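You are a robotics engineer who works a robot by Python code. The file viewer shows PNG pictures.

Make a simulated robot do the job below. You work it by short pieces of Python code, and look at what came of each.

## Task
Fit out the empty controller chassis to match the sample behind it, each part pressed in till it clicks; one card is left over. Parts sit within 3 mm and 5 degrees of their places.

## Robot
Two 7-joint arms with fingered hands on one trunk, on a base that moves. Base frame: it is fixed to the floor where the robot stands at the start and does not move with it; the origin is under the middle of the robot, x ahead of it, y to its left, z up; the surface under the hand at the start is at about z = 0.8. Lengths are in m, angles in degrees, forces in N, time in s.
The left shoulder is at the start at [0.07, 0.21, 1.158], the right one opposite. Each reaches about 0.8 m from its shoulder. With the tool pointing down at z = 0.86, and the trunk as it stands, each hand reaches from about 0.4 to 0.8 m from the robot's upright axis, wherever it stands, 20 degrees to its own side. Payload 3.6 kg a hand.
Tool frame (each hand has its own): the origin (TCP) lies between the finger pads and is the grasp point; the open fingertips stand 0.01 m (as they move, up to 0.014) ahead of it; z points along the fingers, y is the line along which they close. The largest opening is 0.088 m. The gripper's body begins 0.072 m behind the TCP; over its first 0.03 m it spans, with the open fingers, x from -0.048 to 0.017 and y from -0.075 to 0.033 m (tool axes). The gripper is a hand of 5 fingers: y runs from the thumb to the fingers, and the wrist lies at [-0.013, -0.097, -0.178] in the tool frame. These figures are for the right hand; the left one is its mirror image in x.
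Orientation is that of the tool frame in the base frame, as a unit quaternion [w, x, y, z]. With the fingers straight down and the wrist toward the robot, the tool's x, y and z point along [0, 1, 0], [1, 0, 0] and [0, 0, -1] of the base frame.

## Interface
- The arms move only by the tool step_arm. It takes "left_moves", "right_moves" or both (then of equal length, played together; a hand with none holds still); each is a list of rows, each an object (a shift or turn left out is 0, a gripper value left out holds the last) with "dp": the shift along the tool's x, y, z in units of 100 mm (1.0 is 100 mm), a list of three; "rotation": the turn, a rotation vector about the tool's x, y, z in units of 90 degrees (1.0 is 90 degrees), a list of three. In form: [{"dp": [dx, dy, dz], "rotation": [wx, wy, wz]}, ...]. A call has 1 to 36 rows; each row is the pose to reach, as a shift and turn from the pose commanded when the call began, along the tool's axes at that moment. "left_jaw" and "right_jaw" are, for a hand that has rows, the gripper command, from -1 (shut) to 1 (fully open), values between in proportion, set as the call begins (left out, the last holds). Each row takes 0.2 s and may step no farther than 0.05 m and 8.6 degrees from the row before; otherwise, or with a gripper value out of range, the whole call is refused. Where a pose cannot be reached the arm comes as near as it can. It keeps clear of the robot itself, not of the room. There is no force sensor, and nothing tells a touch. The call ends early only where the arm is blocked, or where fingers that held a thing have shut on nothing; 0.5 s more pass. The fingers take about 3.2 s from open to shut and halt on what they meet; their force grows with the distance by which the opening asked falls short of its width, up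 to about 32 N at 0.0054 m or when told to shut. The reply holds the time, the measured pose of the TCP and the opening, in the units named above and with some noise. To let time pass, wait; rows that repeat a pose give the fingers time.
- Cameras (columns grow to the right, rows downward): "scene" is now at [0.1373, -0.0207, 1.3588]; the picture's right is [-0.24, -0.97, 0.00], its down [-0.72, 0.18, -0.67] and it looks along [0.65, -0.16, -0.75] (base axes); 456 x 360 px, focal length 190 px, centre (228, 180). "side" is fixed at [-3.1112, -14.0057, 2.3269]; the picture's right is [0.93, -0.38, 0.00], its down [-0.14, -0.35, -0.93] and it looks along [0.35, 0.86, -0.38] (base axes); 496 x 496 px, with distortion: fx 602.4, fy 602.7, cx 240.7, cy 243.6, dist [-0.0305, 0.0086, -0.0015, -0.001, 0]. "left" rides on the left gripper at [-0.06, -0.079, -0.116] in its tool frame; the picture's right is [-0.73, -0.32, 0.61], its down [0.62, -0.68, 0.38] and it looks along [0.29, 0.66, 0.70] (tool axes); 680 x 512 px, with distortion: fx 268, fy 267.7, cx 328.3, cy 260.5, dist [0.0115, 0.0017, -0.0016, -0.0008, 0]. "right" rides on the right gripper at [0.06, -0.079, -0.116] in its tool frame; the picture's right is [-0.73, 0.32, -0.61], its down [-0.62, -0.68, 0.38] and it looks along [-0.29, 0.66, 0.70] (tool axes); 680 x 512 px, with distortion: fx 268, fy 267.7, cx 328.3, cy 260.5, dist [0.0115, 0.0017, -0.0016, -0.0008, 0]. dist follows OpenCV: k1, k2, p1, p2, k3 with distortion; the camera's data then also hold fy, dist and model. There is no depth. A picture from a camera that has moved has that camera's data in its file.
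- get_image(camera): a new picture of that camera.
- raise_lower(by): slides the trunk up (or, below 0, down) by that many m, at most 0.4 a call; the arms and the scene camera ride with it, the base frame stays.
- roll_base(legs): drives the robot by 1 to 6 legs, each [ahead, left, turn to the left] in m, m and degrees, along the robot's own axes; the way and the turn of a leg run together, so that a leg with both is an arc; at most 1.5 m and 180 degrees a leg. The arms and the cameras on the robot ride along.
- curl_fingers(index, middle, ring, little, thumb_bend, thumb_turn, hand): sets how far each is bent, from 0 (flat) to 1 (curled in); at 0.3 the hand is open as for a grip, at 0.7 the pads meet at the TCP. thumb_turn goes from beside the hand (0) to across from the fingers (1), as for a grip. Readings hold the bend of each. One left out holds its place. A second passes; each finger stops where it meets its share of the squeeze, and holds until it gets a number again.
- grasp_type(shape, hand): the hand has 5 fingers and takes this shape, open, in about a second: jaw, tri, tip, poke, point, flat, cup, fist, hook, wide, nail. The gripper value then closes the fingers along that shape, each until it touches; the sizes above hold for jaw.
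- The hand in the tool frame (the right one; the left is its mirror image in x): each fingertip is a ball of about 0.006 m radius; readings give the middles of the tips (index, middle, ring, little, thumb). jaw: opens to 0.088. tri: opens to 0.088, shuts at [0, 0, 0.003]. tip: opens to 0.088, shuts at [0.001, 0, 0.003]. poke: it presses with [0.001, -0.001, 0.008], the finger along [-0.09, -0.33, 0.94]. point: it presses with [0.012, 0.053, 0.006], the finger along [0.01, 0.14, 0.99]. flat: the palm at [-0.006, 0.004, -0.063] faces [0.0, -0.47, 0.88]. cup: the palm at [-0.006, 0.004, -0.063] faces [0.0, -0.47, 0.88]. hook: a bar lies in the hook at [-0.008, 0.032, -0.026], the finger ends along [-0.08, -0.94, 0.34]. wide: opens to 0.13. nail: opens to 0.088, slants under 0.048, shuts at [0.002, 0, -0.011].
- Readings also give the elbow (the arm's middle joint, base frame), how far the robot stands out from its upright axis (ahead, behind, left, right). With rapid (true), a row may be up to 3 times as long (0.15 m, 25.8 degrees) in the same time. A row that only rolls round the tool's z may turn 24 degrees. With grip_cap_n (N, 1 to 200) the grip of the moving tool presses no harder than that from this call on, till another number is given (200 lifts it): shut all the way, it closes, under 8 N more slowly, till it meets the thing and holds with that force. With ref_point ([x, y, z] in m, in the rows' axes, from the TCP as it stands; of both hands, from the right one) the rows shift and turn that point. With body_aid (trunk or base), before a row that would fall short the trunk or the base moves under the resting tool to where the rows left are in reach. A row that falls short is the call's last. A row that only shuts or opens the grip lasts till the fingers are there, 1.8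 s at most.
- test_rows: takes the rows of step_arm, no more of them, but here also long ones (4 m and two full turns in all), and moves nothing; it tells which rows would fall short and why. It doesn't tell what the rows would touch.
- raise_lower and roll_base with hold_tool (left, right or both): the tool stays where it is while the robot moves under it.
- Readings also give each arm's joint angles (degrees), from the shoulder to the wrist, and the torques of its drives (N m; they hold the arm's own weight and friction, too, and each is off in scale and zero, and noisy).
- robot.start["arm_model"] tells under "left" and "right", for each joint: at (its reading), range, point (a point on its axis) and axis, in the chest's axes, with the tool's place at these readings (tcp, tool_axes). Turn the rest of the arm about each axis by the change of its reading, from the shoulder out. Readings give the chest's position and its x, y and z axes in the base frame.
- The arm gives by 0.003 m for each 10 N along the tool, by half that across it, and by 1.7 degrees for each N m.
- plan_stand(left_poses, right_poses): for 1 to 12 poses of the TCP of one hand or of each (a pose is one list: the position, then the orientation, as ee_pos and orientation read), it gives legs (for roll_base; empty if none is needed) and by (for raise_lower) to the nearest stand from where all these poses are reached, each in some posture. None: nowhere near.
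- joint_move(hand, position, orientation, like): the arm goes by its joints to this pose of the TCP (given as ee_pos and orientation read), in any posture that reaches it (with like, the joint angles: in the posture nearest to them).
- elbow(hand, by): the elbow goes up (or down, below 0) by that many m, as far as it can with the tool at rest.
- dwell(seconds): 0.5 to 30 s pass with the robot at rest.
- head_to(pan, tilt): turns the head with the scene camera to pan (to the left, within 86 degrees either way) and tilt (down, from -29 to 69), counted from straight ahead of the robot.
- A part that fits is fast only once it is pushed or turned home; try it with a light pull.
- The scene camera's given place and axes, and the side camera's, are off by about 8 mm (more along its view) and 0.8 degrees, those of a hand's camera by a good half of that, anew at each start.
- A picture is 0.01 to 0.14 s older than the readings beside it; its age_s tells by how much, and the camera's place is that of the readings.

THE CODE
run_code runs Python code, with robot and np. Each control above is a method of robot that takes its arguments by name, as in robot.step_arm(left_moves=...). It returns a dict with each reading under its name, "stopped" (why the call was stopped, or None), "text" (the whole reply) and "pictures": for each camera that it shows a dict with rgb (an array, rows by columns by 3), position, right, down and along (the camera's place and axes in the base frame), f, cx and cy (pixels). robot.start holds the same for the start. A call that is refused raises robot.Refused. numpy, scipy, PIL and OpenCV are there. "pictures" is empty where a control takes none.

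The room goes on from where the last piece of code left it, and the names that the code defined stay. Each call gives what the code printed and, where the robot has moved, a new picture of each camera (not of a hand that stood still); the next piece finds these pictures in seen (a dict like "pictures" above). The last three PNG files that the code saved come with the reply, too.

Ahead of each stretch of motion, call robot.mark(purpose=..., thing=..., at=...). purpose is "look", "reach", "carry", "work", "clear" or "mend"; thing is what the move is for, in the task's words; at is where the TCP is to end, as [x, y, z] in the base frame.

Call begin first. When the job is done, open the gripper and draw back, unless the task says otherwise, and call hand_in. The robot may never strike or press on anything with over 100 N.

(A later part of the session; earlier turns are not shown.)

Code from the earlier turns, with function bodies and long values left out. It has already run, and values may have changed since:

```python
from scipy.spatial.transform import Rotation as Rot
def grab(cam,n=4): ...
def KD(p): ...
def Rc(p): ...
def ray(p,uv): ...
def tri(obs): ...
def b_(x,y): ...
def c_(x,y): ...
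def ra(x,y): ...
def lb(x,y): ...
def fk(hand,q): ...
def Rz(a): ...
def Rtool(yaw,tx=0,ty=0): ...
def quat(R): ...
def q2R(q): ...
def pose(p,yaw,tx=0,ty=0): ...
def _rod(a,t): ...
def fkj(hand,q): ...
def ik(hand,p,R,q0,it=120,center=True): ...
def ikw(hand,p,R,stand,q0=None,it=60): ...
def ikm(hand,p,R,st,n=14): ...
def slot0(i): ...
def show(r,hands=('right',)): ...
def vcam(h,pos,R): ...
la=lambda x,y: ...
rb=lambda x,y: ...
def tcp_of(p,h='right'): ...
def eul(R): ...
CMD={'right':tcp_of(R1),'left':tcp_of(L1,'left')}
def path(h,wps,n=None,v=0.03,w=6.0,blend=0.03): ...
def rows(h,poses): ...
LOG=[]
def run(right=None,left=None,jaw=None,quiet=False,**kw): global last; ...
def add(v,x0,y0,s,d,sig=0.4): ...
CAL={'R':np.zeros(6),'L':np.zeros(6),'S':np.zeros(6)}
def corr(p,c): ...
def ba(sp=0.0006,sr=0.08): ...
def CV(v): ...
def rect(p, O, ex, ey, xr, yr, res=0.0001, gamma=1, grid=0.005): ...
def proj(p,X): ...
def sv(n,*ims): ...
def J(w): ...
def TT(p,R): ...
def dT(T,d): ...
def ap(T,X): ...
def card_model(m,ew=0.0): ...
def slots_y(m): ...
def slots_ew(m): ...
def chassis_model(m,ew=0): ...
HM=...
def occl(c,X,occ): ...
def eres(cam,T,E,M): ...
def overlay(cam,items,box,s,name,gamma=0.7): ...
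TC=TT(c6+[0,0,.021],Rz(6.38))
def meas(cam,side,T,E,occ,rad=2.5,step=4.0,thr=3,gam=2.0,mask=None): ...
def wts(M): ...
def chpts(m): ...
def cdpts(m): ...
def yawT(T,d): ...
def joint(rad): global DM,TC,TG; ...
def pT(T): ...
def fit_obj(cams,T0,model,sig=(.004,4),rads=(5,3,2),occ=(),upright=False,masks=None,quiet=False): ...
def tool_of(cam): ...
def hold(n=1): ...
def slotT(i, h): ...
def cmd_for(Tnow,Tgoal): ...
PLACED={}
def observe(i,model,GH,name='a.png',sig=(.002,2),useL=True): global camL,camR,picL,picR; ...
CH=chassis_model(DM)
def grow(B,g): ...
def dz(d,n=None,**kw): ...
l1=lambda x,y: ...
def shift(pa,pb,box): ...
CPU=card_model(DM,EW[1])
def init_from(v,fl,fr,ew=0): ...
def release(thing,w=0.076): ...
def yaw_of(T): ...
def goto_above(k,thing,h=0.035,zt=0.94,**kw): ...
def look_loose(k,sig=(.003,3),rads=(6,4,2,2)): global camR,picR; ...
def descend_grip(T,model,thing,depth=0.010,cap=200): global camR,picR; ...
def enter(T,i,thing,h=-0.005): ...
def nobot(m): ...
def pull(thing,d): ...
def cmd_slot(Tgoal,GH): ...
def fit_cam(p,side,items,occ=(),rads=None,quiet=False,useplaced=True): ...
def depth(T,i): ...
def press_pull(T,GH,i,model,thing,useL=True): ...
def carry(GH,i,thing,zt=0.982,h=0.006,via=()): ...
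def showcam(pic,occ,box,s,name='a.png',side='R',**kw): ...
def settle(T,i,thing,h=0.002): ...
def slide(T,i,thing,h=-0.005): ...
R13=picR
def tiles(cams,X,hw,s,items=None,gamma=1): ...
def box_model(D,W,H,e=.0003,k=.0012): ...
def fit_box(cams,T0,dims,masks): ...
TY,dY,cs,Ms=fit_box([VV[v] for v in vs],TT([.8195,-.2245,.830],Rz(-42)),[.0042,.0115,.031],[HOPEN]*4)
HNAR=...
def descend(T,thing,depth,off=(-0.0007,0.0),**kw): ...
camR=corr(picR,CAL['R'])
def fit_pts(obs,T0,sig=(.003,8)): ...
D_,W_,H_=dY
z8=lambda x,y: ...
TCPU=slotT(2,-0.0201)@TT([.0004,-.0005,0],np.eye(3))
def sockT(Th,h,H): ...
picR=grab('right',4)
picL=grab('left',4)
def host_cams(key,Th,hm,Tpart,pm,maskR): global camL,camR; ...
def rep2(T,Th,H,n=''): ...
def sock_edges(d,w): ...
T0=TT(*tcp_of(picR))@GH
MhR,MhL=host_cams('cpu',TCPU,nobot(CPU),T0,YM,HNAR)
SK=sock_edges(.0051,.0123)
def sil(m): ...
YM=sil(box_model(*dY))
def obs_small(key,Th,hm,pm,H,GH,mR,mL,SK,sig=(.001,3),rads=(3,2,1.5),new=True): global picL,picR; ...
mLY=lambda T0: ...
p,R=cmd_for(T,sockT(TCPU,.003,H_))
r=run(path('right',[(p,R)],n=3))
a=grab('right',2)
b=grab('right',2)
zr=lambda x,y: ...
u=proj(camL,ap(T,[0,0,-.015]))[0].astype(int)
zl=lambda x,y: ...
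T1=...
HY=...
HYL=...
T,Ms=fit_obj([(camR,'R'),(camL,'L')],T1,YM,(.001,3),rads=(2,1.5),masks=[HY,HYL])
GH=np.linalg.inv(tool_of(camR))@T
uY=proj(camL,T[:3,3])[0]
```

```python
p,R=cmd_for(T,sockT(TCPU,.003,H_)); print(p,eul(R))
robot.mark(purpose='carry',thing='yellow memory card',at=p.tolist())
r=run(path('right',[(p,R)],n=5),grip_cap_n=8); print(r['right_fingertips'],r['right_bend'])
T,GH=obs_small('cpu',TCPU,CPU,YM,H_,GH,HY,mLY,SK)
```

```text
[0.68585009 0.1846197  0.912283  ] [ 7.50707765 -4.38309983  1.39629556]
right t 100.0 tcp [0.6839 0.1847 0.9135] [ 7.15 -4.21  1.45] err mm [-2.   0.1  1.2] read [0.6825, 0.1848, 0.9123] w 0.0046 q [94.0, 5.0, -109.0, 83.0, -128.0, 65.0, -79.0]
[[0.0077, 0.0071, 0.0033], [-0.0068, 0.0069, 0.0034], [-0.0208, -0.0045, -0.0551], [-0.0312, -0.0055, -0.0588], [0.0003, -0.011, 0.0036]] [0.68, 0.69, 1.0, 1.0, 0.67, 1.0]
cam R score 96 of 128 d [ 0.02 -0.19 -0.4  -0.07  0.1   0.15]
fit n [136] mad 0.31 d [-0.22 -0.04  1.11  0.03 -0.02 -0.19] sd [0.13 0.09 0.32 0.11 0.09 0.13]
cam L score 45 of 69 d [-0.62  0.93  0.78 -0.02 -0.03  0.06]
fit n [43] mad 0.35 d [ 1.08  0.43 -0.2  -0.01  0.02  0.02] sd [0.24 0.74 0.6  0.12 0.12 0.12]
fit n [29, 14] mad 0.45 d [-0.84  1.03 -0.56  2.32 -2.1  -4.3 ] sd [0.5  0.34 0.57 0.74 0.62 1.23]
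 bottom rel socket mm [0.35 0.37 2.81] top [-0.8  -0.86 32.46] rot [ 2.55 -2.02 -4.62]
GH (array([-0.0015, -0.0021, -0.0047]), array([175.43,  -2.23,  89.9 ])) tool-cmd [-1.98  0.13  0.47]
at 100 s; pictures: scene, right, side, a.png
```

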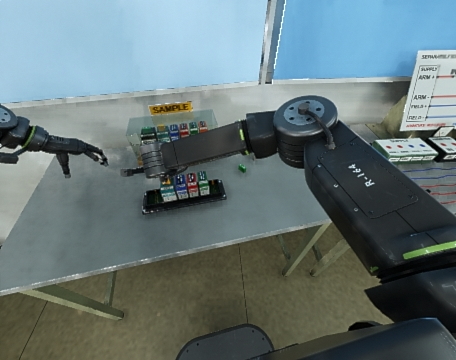

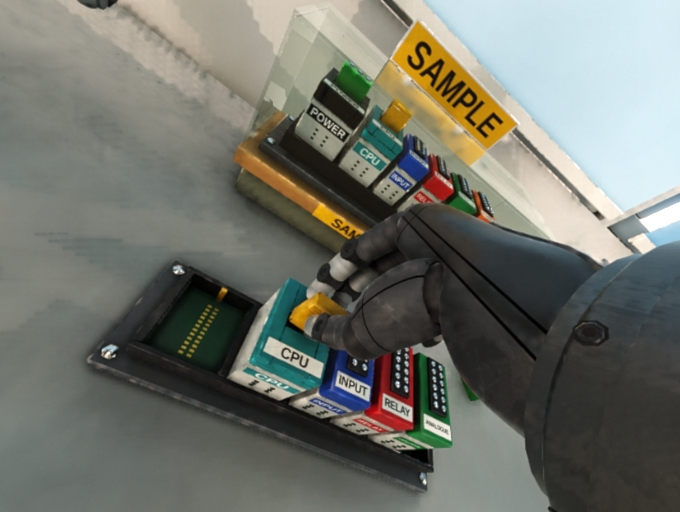

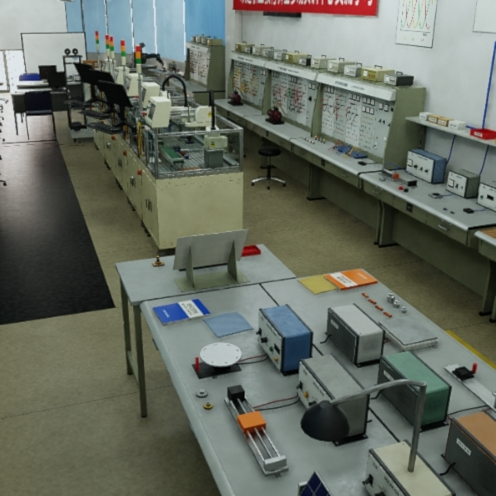

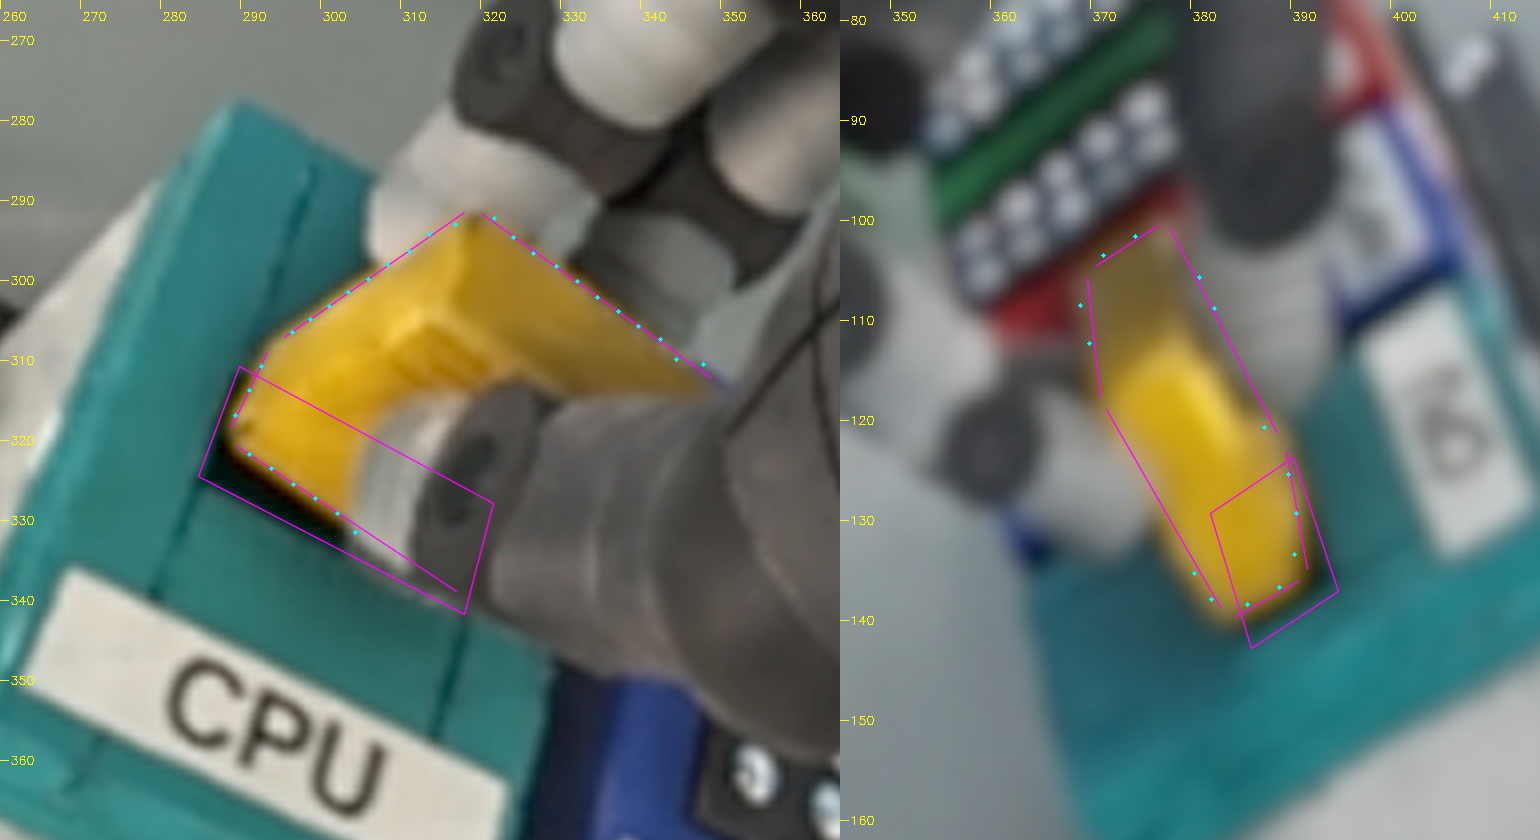

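```python
HY=np.array([(301,328),(305,316),(314,311),(326,309),(334,312),(350,312),(400,260),(680,240),(680,512),(440,400),(330,345),(318,342),(305,337)],np.float32)
HYL=np.array([(340,108),(367,112),(372,120),(377,130),(374,136),(340,136),(340,60),(400,60),(396,116),(389,122),(380,112),(376,98),(374,70),(341,70)],np.float32); uY=proj(camL,T[:3,3])[0]
T,GH=obs_small('cpu',TCPU,CPU,YM,H_,GH,HY,mLY,SK,new=False)
p,R=cmd_for(T,sockT(TCPU,.001,H_)); print(p,eul(R))
robot.mark(purpose='carry',thing='yellow memory card',at=p.tolist())
r=run(path('right',[(p,R)],n=2)); print(r['right_fingertips'],r['right_bend'])
T,GH=obs_small('cpu',TCPU,CPU,YM,H_,GH,HY,mLY,SK)
```

```text
cam R score 96 of 128 d [ 0.02 -0.19 -0.4  -0.07  0.1   0.15]
fit n [136] mad 0.31 d [-0.22 -0.04  1.11  0.03 -0.02 -0.19] sd [0.13 0.09 0.32 0.11 0.09 0.13]
cam L score 45 of 69 d [-0.62  0.93  0.78 -0.02 -0.03  0.06]
fit n [43] mad 0.35 d [ 1.08  0.43 -0.2  -0.01  0.02  0.02] sd [0.24 0.74 0.6  0.12 0.12 0.12]
fit n [27, 19] mad 0.3 d [ 0.03  0.01 -0.06 -0.11 -0.13 -0.01] sd [0.36 0.3  0.43 0.69 0.54 1.14]
 bottom rel socket mm [0.44 0.32 2.75] top [-0.77 -0.85 32.4 ] rot [ 2.45 -2.16 -4.63]
GH (array([-0.0015, -0.0021, -0.0046]), array([175.32,  -2.1 ,  89.89])) tool-cmd [-1.98  0.13  0.47]
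[0.68619207 0.18566975 0.91034468] [ 5.04196995 -2.24374322  6.12378203]
right t 100.9 tcp [0.684  0.186  0.9111] [ 4.94 -2.41  6.11] err mm [-2.2  0.4  0.8] read [0.6844, 0.1862, 0.9097] w 0.0045 q [94.0, 4.0, -109.0, 81.0, -125.0, 63.0, -86.0]
[[0.0077, 0.0081, 0.0041], [-0.0068, 0.0069, 0.0034], [-0.0208, -0.0045, -0.0551], [-0.0312, -0.0055, -0.0588], [0.0003, -0.0095, 0.0035]] [0.67, 0.69, 1.0, 1.0, 0.67, 1.0]
cam R score 93 of 121 d [ 0.25 -0.45 -0.4  -0.08  0.07  0.2 ]
fit n [134] mad 0.28 d [-0.14 -0.07  0.59  0.08 -0.02 -0.15] sd [0.13 0.1  0.34 0.15 0.09 0.12]
cam L score 42 of 64 d [-0.59  1.09  0.76 -0.02 -0.02  0.05]
fit n [42] mad 0.35 d [ 1.11  0.65 -0.24 -0.01  0.02  0.01] sd [0.25 0.94 0.73 0.12 0.12 0.12]
fit n [28, 16] mad 0.35 d [ 0.78  0.19 -0.09 -1.01  2.43 -3.87] sd [0.41 0.27 0.46 0.57 0.58 1.26]
 bottom rel socket mm [-0.38  0.3   1.15] top [ 0.72  0.65 30.83] rot [-0.83  2.07 -4.  ]
GH (array([-0.0013, -0.0013, -0.0045]), array([174.09,  -4.16,  93.97])) tool-cmd [-2.06  0.46  0.77]
at 101 s; pictures: scene, right, side, a.png
```

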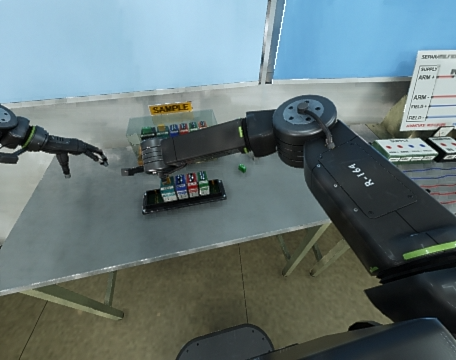

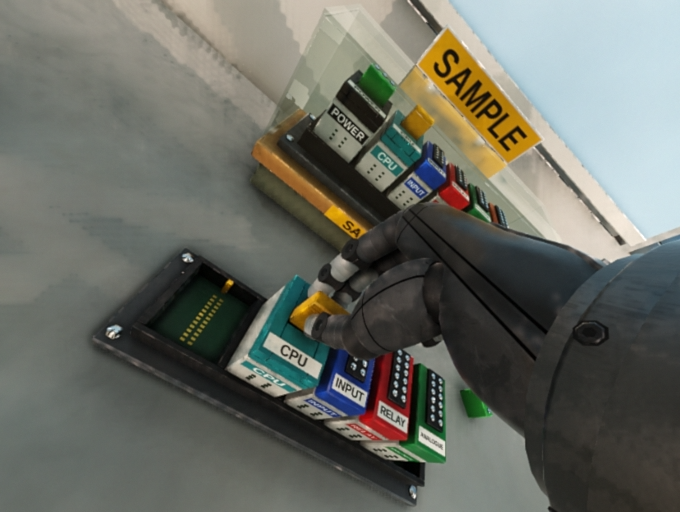

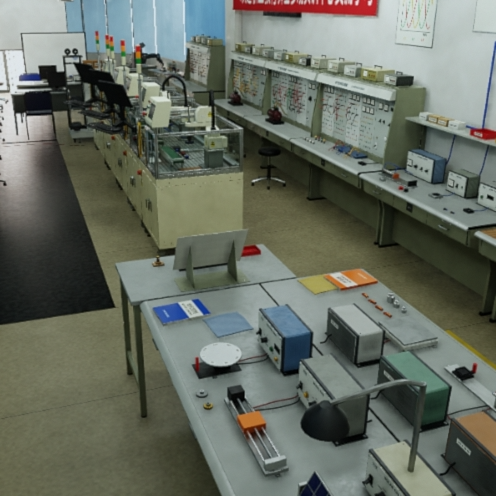

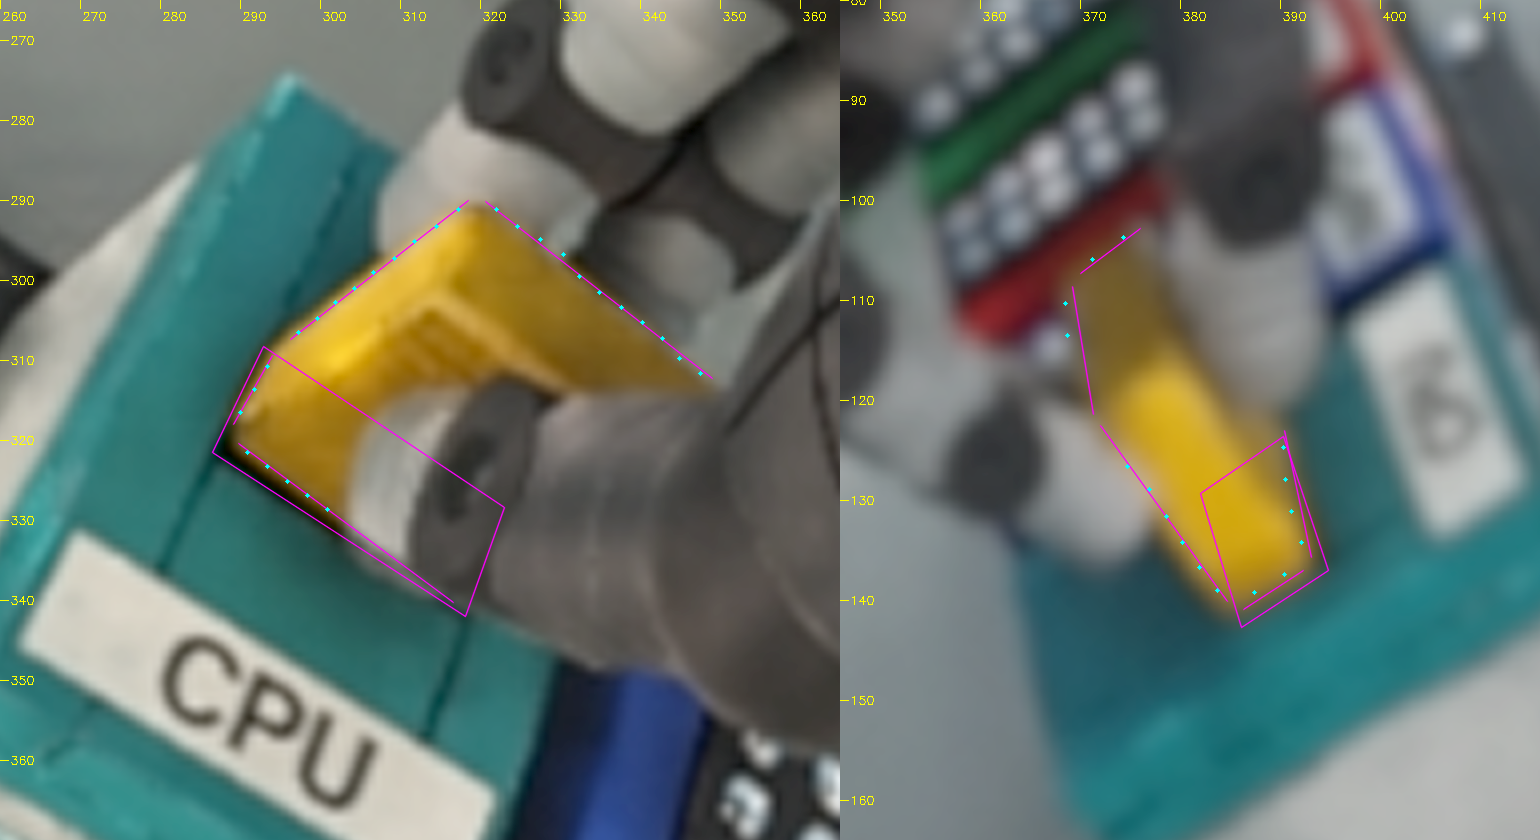

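```python
def goalT(T,Th,H,h,keep=0.0):
    X=np.linalg.inv(Th)@T; Rk=Rot.from_rotvec(Rot.from_matrix(X[:3,:3]).as_rotvec()*keep).as_matrix()
    return Th@TT(np.array([0,0,h])+Rk@[0,0,H],Rk)
p1,R=cmd_for(T,goalT(T,TCPU,H_,.0008,.3)); p,R=cmd_for(T,goalT(T,TCPU,H_,-.003,.3))
robot.mark(purpose='carry',thing='yellow memory card',at=p.tolist())
r=run([(p1,R)]+[(p1+(p-p1)*k/3,R) for k in (1,2,3)]); print(r['right_fingertips'],r['right_joint torques'],LOG[-2][3]['right_joint torques'])
T,GH=obs_small('cpu',TCPU,CPU,nobot(YM),H_,GH,HY,mLY,SK)
```

```text
right t 101.9 tcp [0.6831 0.1865 0.9087] [ 5.54 -3.54  8.72] err mm [-2.8  1.2  2.4] read [0.6825, 0.1868, 0.9077] w 0.0046 q [94.0, 5.0, -110.0, 83.0, -127.0, 60.0, -87.0]
[[0.0067, 0.0084, 0.0041], [-0.0068, 0.0069, 0.0034], [-0.0208, -0.0045, -0.0551], [-0.0312, -0.0055, -0.0588], [-0.0001, -0.01, 0.0032]] [12.84, -0.4, 3.24, -1.05, -0.19, 0.1, 0.04] [15.41, -0.06, 4.54, -1.12, -0.43, 0.01, -0.03]
cam R score 75 of 118 d [ 1.23 -0.12 -1.3   0.01 -0.09  0.08]
fit n [135] mad 0.32 d [-0.37 -0.06  1.26  0.45  0.   -0.14] sd [0.16 0.13 0.38 0.21 0.1  0.14]
cam L score 42 of 69 d [-0.58  1.01  0.53 -0.03 -0.04  0.03]
fit n [42] mad 0.43 d [1.19 0.37 0.06 0.   0.   0.01] sd [0.24 0.68 0.54 0.12 0.12 0.12]
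fit n [20, 13] mad 0.23 d [-0.01 -0.29 -0.04  0.21 -1.21  2.09] sd [0.42 0.28 0.41 0.86 1.51 1.06]
 bottom rel socket mm [-0.33  0.48 -1.21] top [-0.44  0.61 28.49] rot [-0.26 -0.19  0.94]
GH (array([-0.0016, -0.0014, -0.0044]), array([174.43,  -3.16,  91.76])) tool-cmd [-2.95  1.03  2.55]
at 102 s; pictures: scene, side, a.png
```

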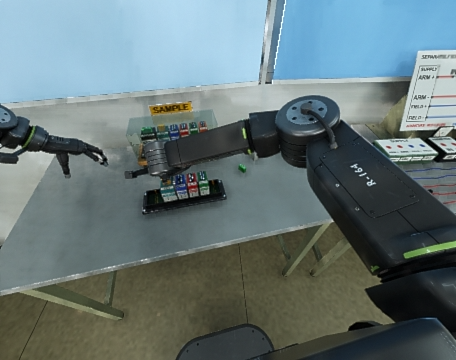

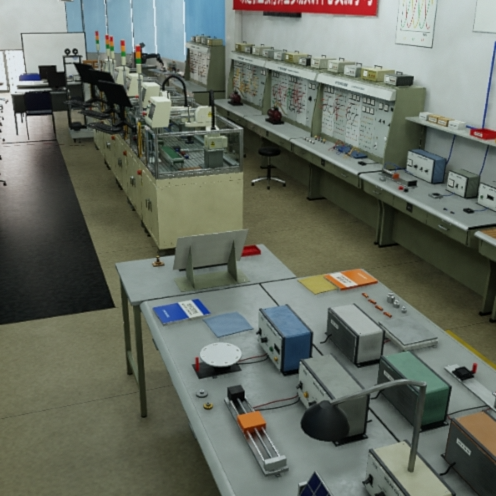

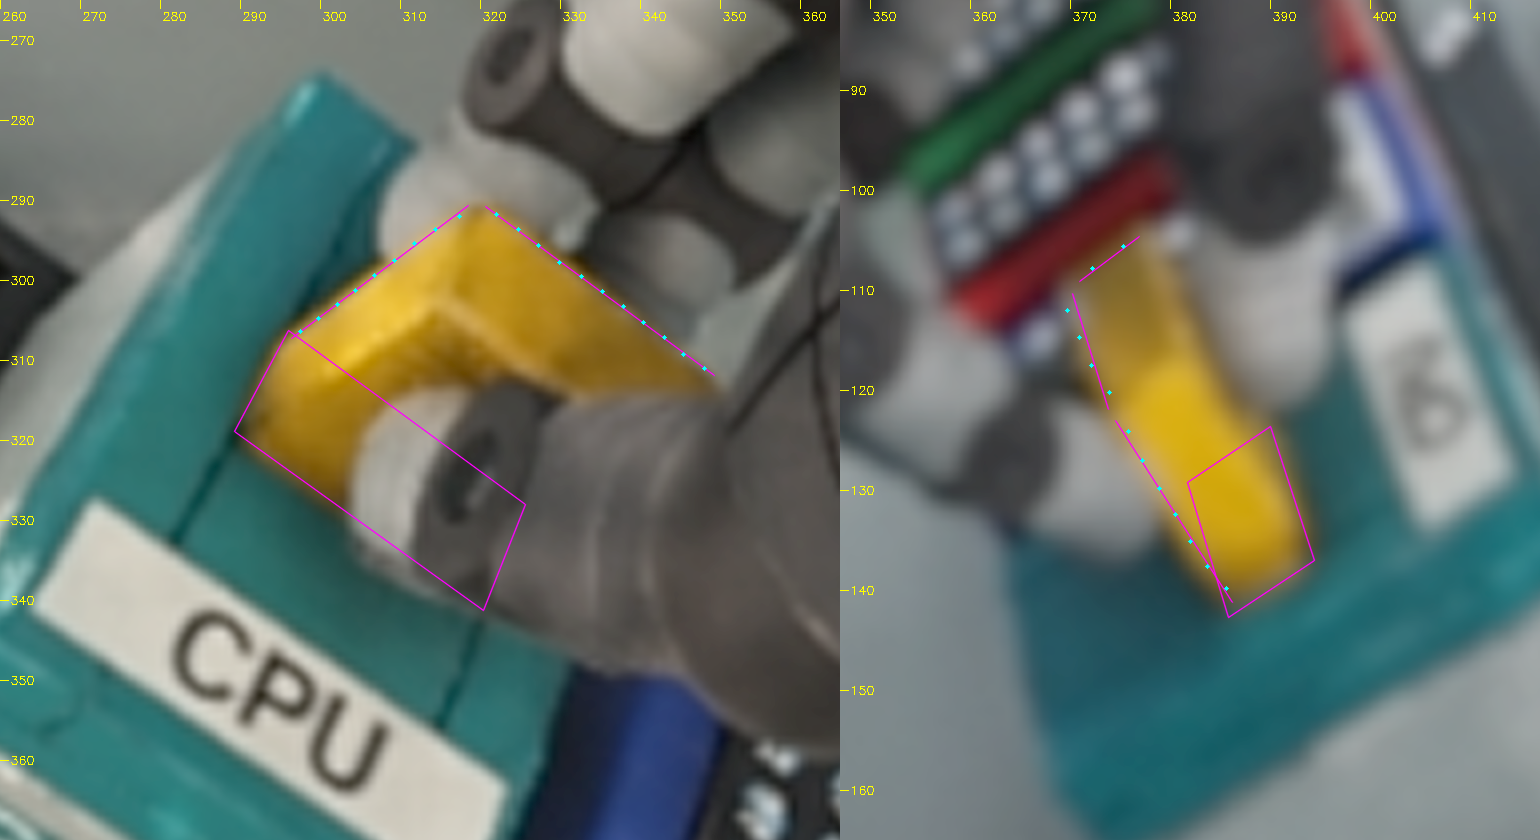

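```python
p0,R=CMD['right']; dxy=TC[:3,:3]@[.0004,-.0008,0]
robot.mark(purpose='carry',thing='yellow memory card',at=(p0+dxy+[0,0,-.001]).tolist())
r=run([(p0+dxy*.6+[0,0,.0018],R),(p0+dxy+[0,0,.0018],R),(p0+dxy+[0,0,.0005],R),(p0+dxy+[0,0,-.001],R)]); print(r['right_fingertips'],r['right_joint torques'])
T,GH=obs_small('cpu',TCPU,CPU,nobot(YM),H_,GH,HY,mLY,SK)
```

```text
right t 103.0 tcp [0.6837 0.1841 0.9071] [ 5.38 -3.51  8.77] err mm [-2.7 -0.5  1.7] read [0.6844, 0.1856, 0.9076] w 0.0049 q [94.0, 6.0, -110.0, 83.0, -127.0, 60.0, -87.0]
[[0.0067, 0.0084, 0.0041], [-0.0068, 0.0069, 0.0034], [-0.0208, -0.0045, -0.0551], [-0.0312, -0.0055, -0.0588], [-0.0001, -0.01, 0.0032]] [12.21, 0.8, 2.89, -0.52, -0.16, 0.31, -0.05]
cam R score 62 of 88 d [ 0.84 -0.62 -1.21  0.08 -0.03  0.25]
fit n [137] mad 0.36 d [-0.03 -1.    0.34  0.44 -0.04 -0.13] sd [0.15 0.12 0.34 0.21 0.1  0.13]
cam L score 45 of 69 d [-0.45  0.76  0.58 -0.03 -0.03  0.04]
fit n [42] mad 0.39 d [1.06 0.28 0.1  0.   0.   0.01] sd [0.24 0.63 0.51 0.12 0.12 0.12]
fit n [20, 10] mad 0.3 d [-0.03 -0.03  0.2   1.44  0.14  0.14] sd [0.45 0.26 0.45 0.86 1.47 1.28]
 bottom rel socket mm [ 0.01  0.25 -1.61] top [-0.04 -0.34 28.08] rot [ 1.14 -0.1   1.02]
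GH (array([-0.0016, -0.0014, -0.0047]), array([175.88,  -3.32,  91.64])) tool-cmd [-2.91  0.92  2.94]
at 103 s; pictures: scene, side, a.png
```

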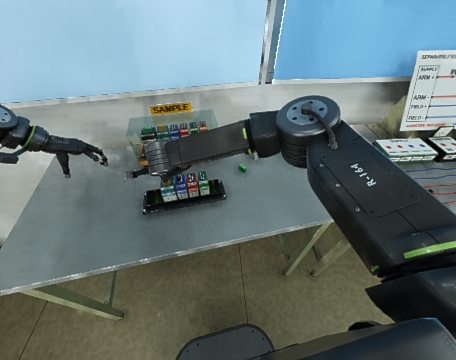

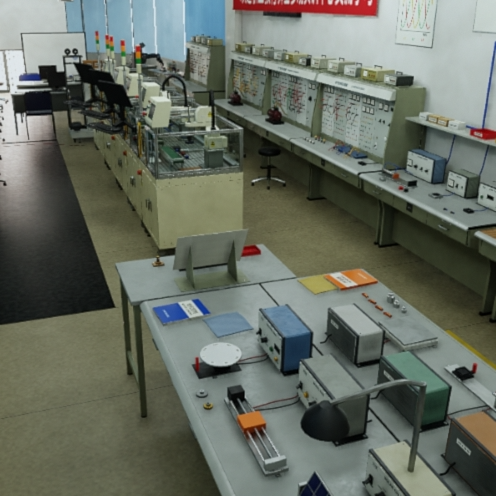

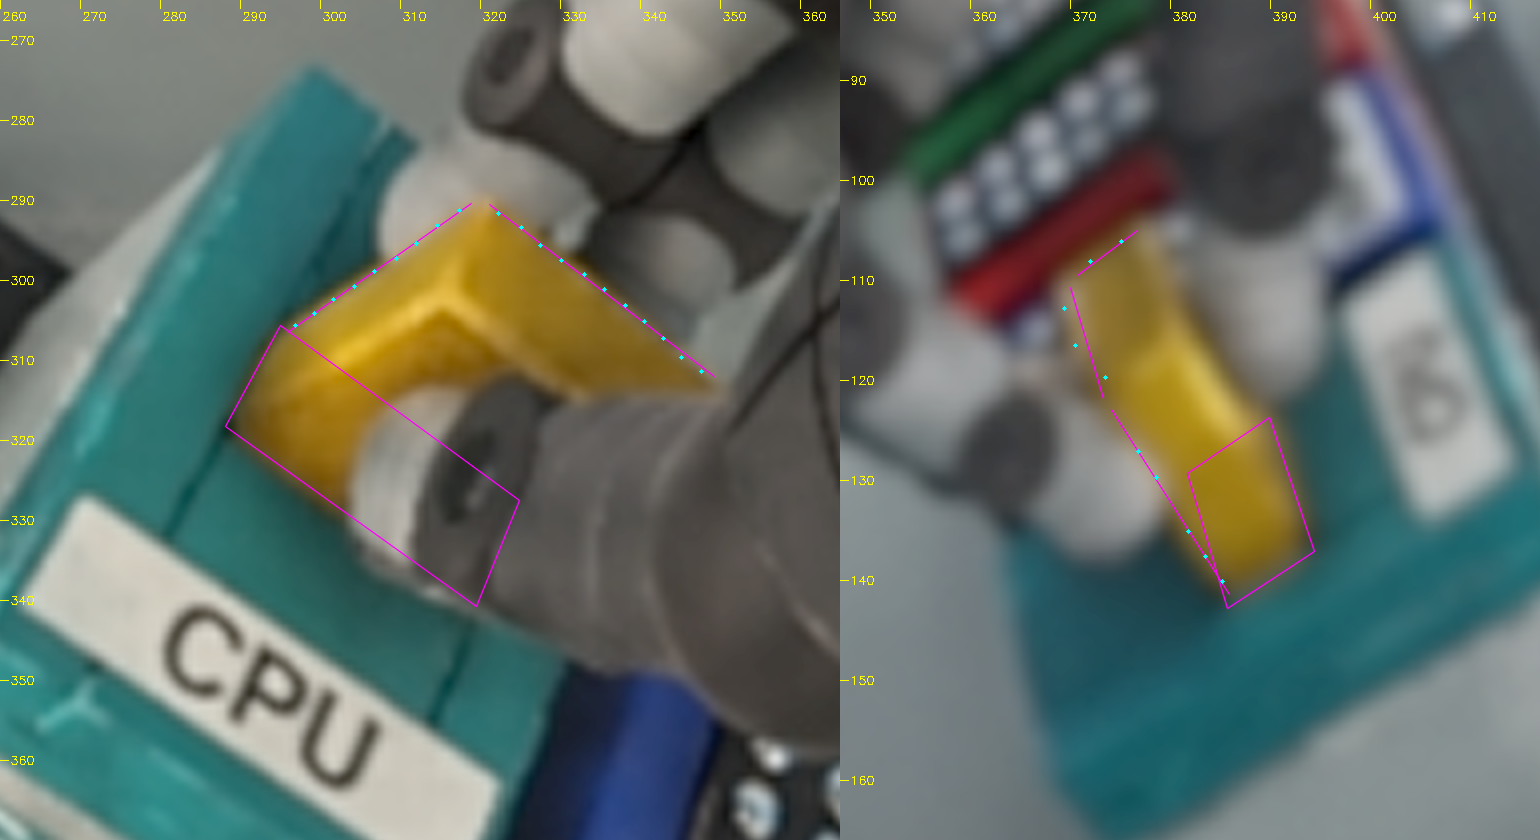

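```python
p0,R=CMD['right']; dxy=TC[:3,:3]@[0,.0003,0]
robot.mark(purpose='work',thing='yellow memory card',at=(p0+dxy+[0,0,-.004]).tolist())
r=run([(p0+dxy+[0,0,-.001*k],R) for k in (1,2,3,4)],grip_cap_n=15); print(r['right_fingertips'],r['right_joint torques'])
T,GH=obs_small('cpu',TCPU,CPU,nobot(YM),H_,GH,HY,mLY,SK)
```

```text
right t 103.9 tcp [0.6831 0.1855 0.906 ] [ 5.57 -3.54  8.8 ] err mm [-3.2  0.6  4.7] read [0.6833, 0.1845, 0.9056] w 0.0049 q [94.0, 6.0, -110.0, 82.0, -127.0, 60.0, -86.0]
[[0.0067, 0.0084, 0.0041], [-0.008, 0.0067, 0.0037], [-0.0208, -0.0045, -0.0551], [-0.0312, -0.0055, -0.0588], [0.0008, -0.0104, 0.0024]] [10.48, 0.93, 1.16, -0.13, 0.12, 0.58, -0.09]
cam R score 66 of 114 d [ 1.45 -0.23 -0.91  0.06 -0.11  0.18]
fit n [136] mad 0.33 d [-0.41 -0.22  1.31  0.45  0.01 -0.07] sd [0.16 0.12 0.37 0.2  0.1  0.11]
cam L score 44 of 69 d [-0.43  0.14  0.18  0.01 -0.01  0.01]
fit n [41] mad 0.3 d [1.26 0.23 0.13 0.   0.01 0.  ] sd [0.24 0.6  0.5  0.12 0.12 0.12]
fit n [19, 10] mad 0.3 d [ 0.18 -0.43  0.71  0.45  0.77 -1.45] sd [0.54 0.36 0.54 0.99 1.67 1.27]
 bottom rel socket mm [-0.19  0.15 -3.06] top [ 0.18 -0.76 26.62] rot [ 1.75  0.71 -0.35]
GH (array([-0.002 , -0.0012, -0.0054]), array([176.24,  -3.99,  93.14])) tool-cmd [-2.85  0.65  4.78]
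at 104 s; pictures: scene, side, a.png
```

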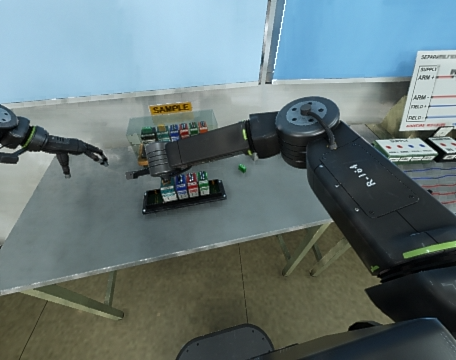

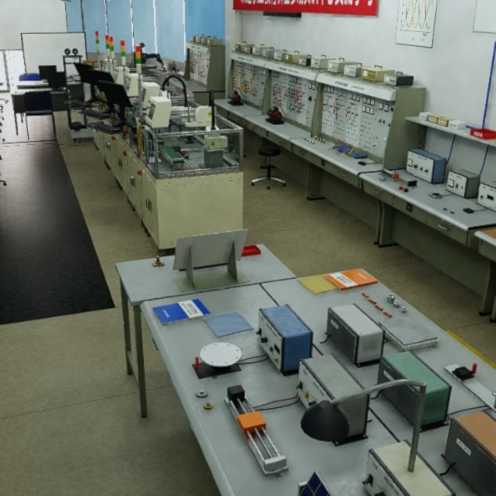

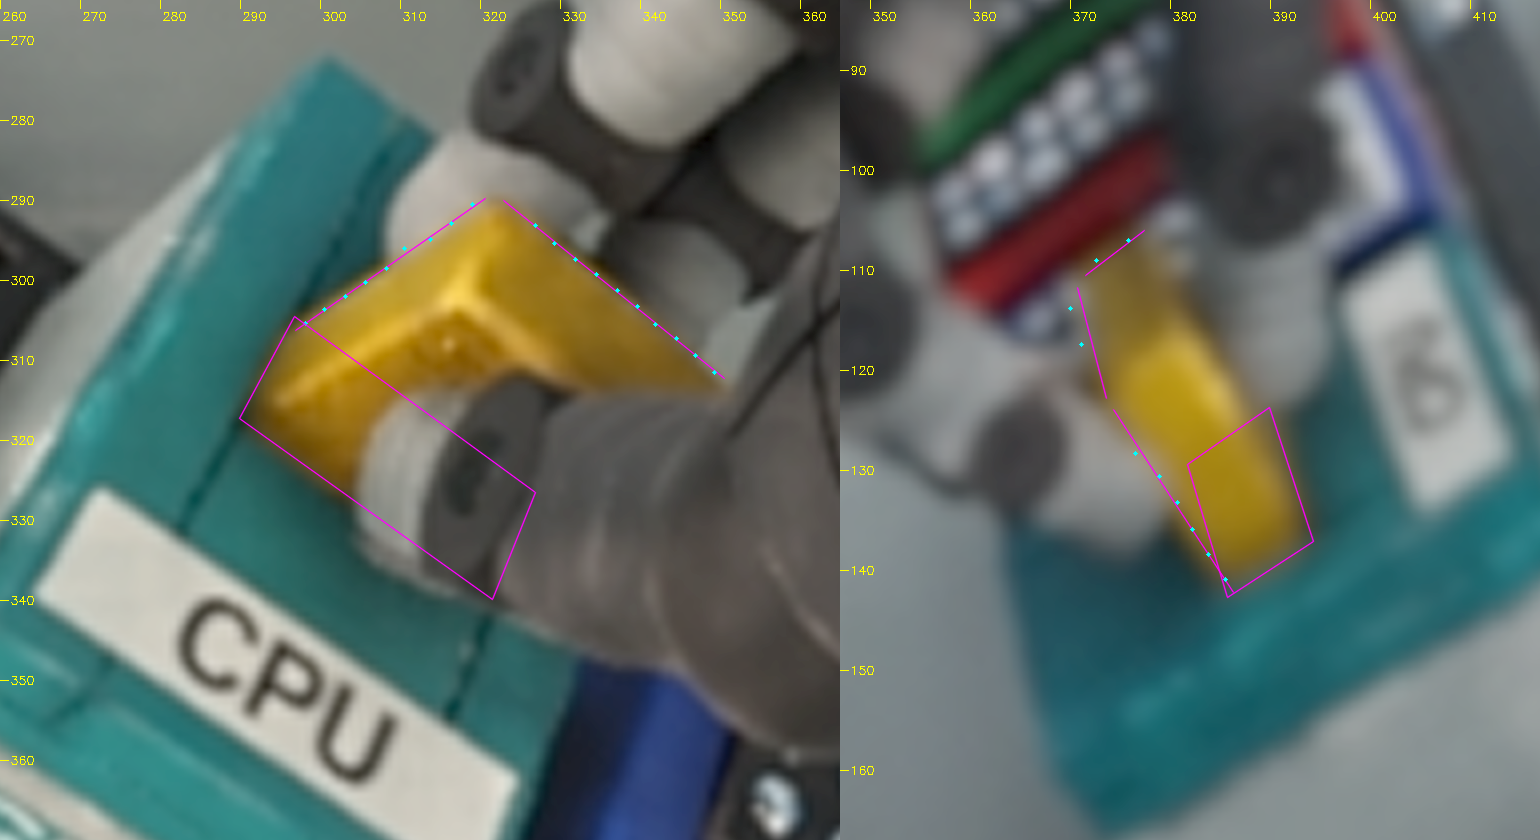

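```python
p0,R=CMD['right']; dxy=TC[:3,:3]@[0,.0005,0]
robot.mark(purpose='work',thing='yellow memory card',at=(p0+dxy+[0,0,-.006]).tolist())
r=run([(p0+dxy+[0,0,-.0015*k],R) for k in (1,2,3,4)],grip_cap_n=22); print(r['right_fingertips'],r['right_joint torques'])
T,GH=obs_small('cpu',TCPU,CPU,nobot(YM),H_,GH,HY,mLY,SK)
```

```text
right t 105.0 tcp [0.6842 0.1855 0.9015] [ 5.49 -3.67  8.67] err mm [-2.1  0.1  6.2] read [0.6829, 0.1839, 0.9001] w 0.0031 q [93.0, 5.0, -110.0, 82.0, -128.0, 60.0, -86.0]
[[0.0076, 0.0067, 0.0024], [-0.0052, 0.0058, 0.0029], [-0.0208, -0.0045, -0.0551], [-0.0312, -0.0055, -0.0588], [0.0008, -0.0095, 0.0027]] [8.64, -0.37, 0.75, 0.14, 0.53, 0.35, -0.16]
cam R score 69 of 111 d [ 0.62  0.4  -1.33 -0.03 -0.09  0.19]
fit n [123] mad 0.35 d [-0.23  0.05  1.09  0.53  0.01 -0.05] sd [0.18 0.12 0.41 0.19 0.1  0.1 ]
cam L score 44 of 67 d [-0.36 -0.71  0.27  0.05 -0.02 -0.  ]
fit n [40] mad 0.32 d [ 1.06  0.64 -0.07 -0.    0.   -0.  ] sd [0.25 0.84 0.64 0.12 0.12 0.12]
fit n [18, 8] mad 0.29 d [ 0.25  1.42 -0.08 -1.76  1.02  2.4 ] sd [0.58 0.32 0.55 1.12 2.   1.38]
 bottom rel socket mm [-0.63  0.32 -7.98] top [ 0.21  0.42 21.71] rot [-0.14  1.62  1.83]
GH (array([-0.0006, -0.0008, -0.0052]), array([174.67,  -5.19,  90.82])) tool-cmd [-2.98 -0.13  5.91]
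at 105 s; pictures: scene, right, side, a.png
```

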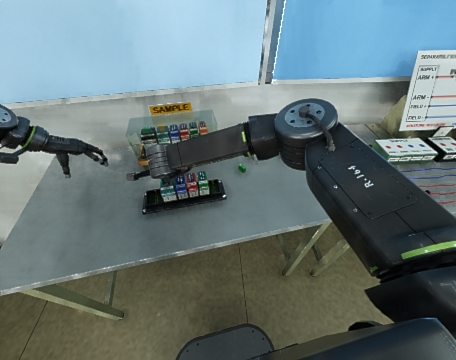

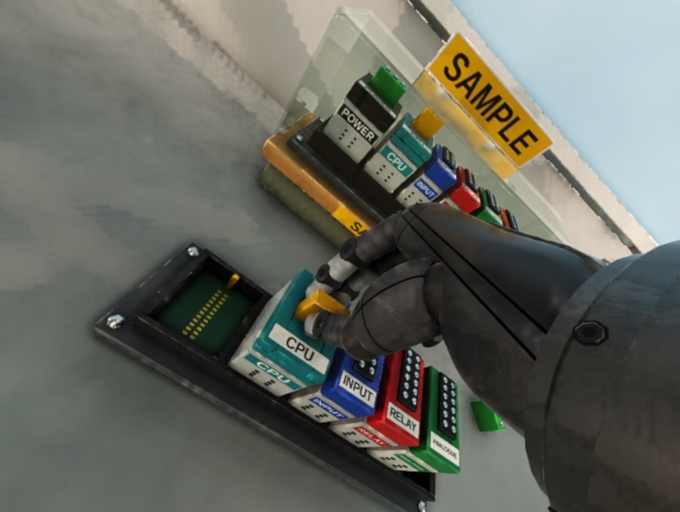

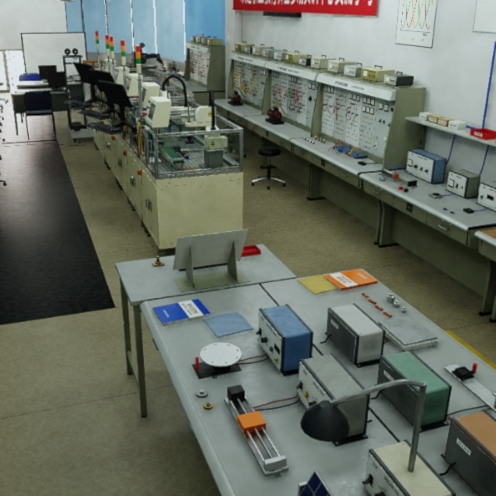

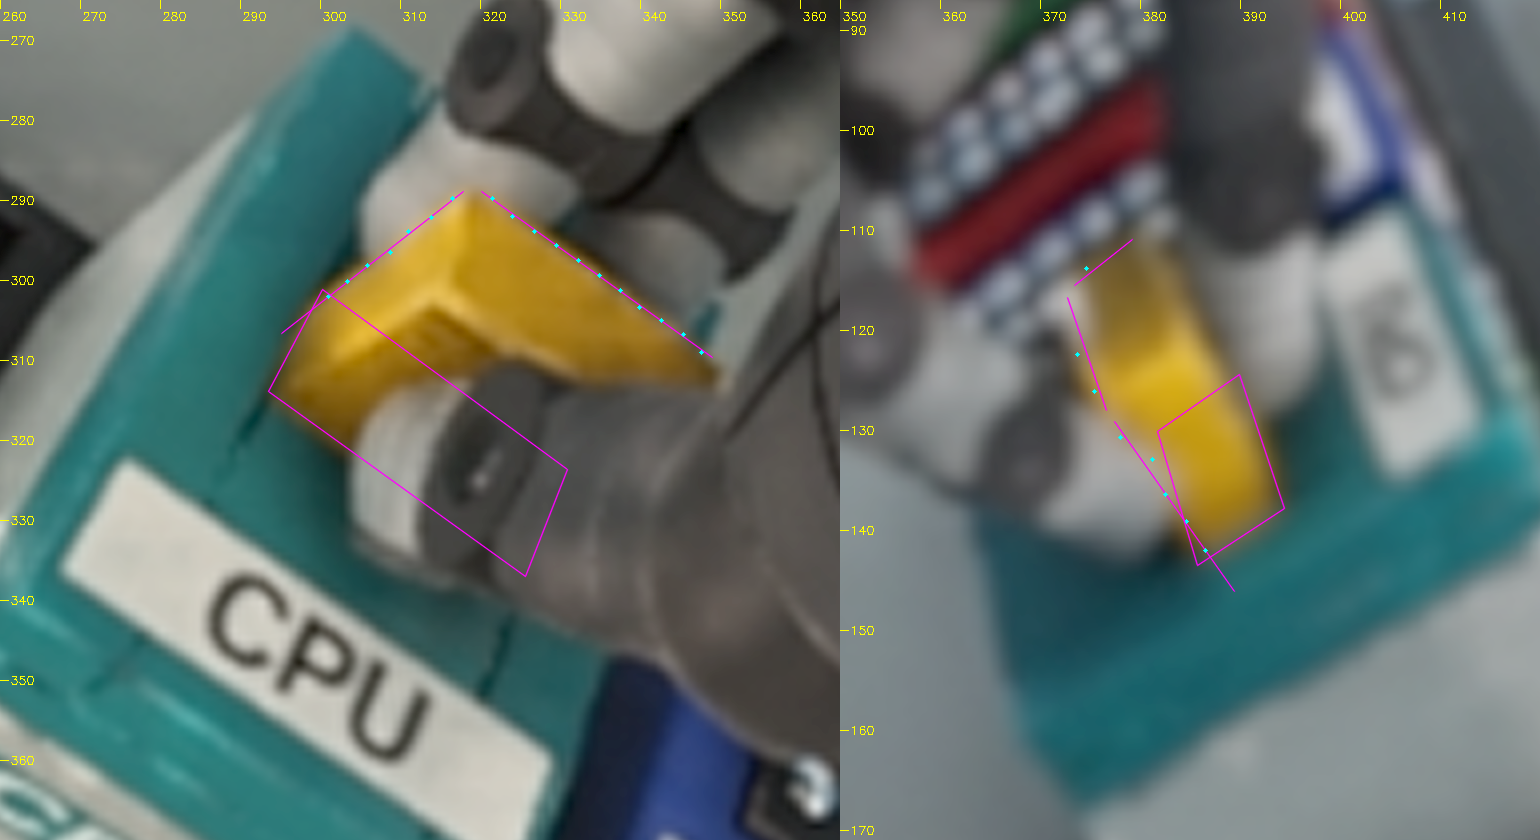

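```python
c13=corr(R13,CAL['R']); cL1=CV('L1'); f7=lambda x,y:(390+x/7,y/7)
Xy,e=tri([(c13,f7(548,437)),(cL1,l1(250,632))]); print(Xy,e)
def onplane(c,uv,X,n):
    d=ray(c,uv); return c['position']+d*(((X-c['position'])@n)/(d@n))[:,None]
Pq=onplane(c13,[f7(548,437),f7(664,598),f7(387,607),f7(497,747)],Xy,TC[:3,0]); print(((Pq-Pq[0])@TC[:3,:3]*1000).round(1))
Pq=onplane(c13,[f7(218,56),f7(388,303),f7(88,218),f7(254,446)],Xy-TC[:3,0]*.0025,TC[:3,0]); print(((Pq-Pq[0])@TC[:3,:3]*1000).round(1))
robot.mark(purpose='work',thing='yellow memory card',at=(CMD['right'][0]+[0,0,.0075]).tolist())
r=dz(0.0075,3,grip_cap_n=14)
T,GH=obs_small('cpu',TCPU,CPU,nobot(YM),H_,GH,HY,mLY,SK)
```

```text
[0.90443481 0.22078046 0.96637468] [[-0.3, -0.7], [0.4, -0.2]]
[[  0.    0.    0. ]
 [  0.  -24.5   0. ]
 [  0.   -1.4 -22.6]
 [  0.  -25.1 -22.4]]
[[  0.    0.    0. ]
 [ -0.  -32.4  -0.6]
 [  0.    0.4 -18.4]
 [  0.  -32.2 -19.1]]
right t 106.2 tcp [0.6827 0.1847 0.9028] [ 5.37 -3.38  8.64] err mm [-3.6 -0.7 -0.1] read [0.6841, 0.185, 0.9013] w 0.004 q [93.0, 5.0, -110.0, 82.0, -128.0, 60.0, -86.0]
tq [15.93, -0.54, 5.88, -1.33, -0.76, -0.14, 0.1] tips [[0.0056, 0.0064, 0.0034], [-0.0052, 0.0058, 0.0029], [0.0004, -0.0101, 0.0018]]
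cam R score 80 of 107 d [ 0.11 -0.24  0.11  0.09 -0.03  0.16]
fit n [126] mad 0.35 d [-0.19 -0.3   0.64  0.36 -0.01 -0.17] sd [0.15 0.11 0.36 0.18 0.1  0.13]
cam L score 45 of 69 d [-0.63  1.07  0.54 -0.06 -0.07  0.01]
fit n [40] mad 0.29 d [ 0.58  0.63 -0.23 -0.01  0.03  0.02] sd [0.25 0.91 0.71 0.12 0.13 0.12]
fit n [17, 8] mad 0.26 d [-0.52 -0.05 -0.25 -0.42 -1.21 -0.12] sd [0.52 0.47 0.5  1.47 2.3  1.48]
 bottom rel socket mm [-0.73  0.33 -7.23] top [-0.43  0.62 22.47] rot [-0.54  0.59  1.86]
GH (array([-0.0006, -0.0014, -0.005 ]), array([174.25,  -3.97,  90.83])) tool-cmd [-3.14  0.12 -0.61]
at 106 s; pictures: scene, side, a.png
```

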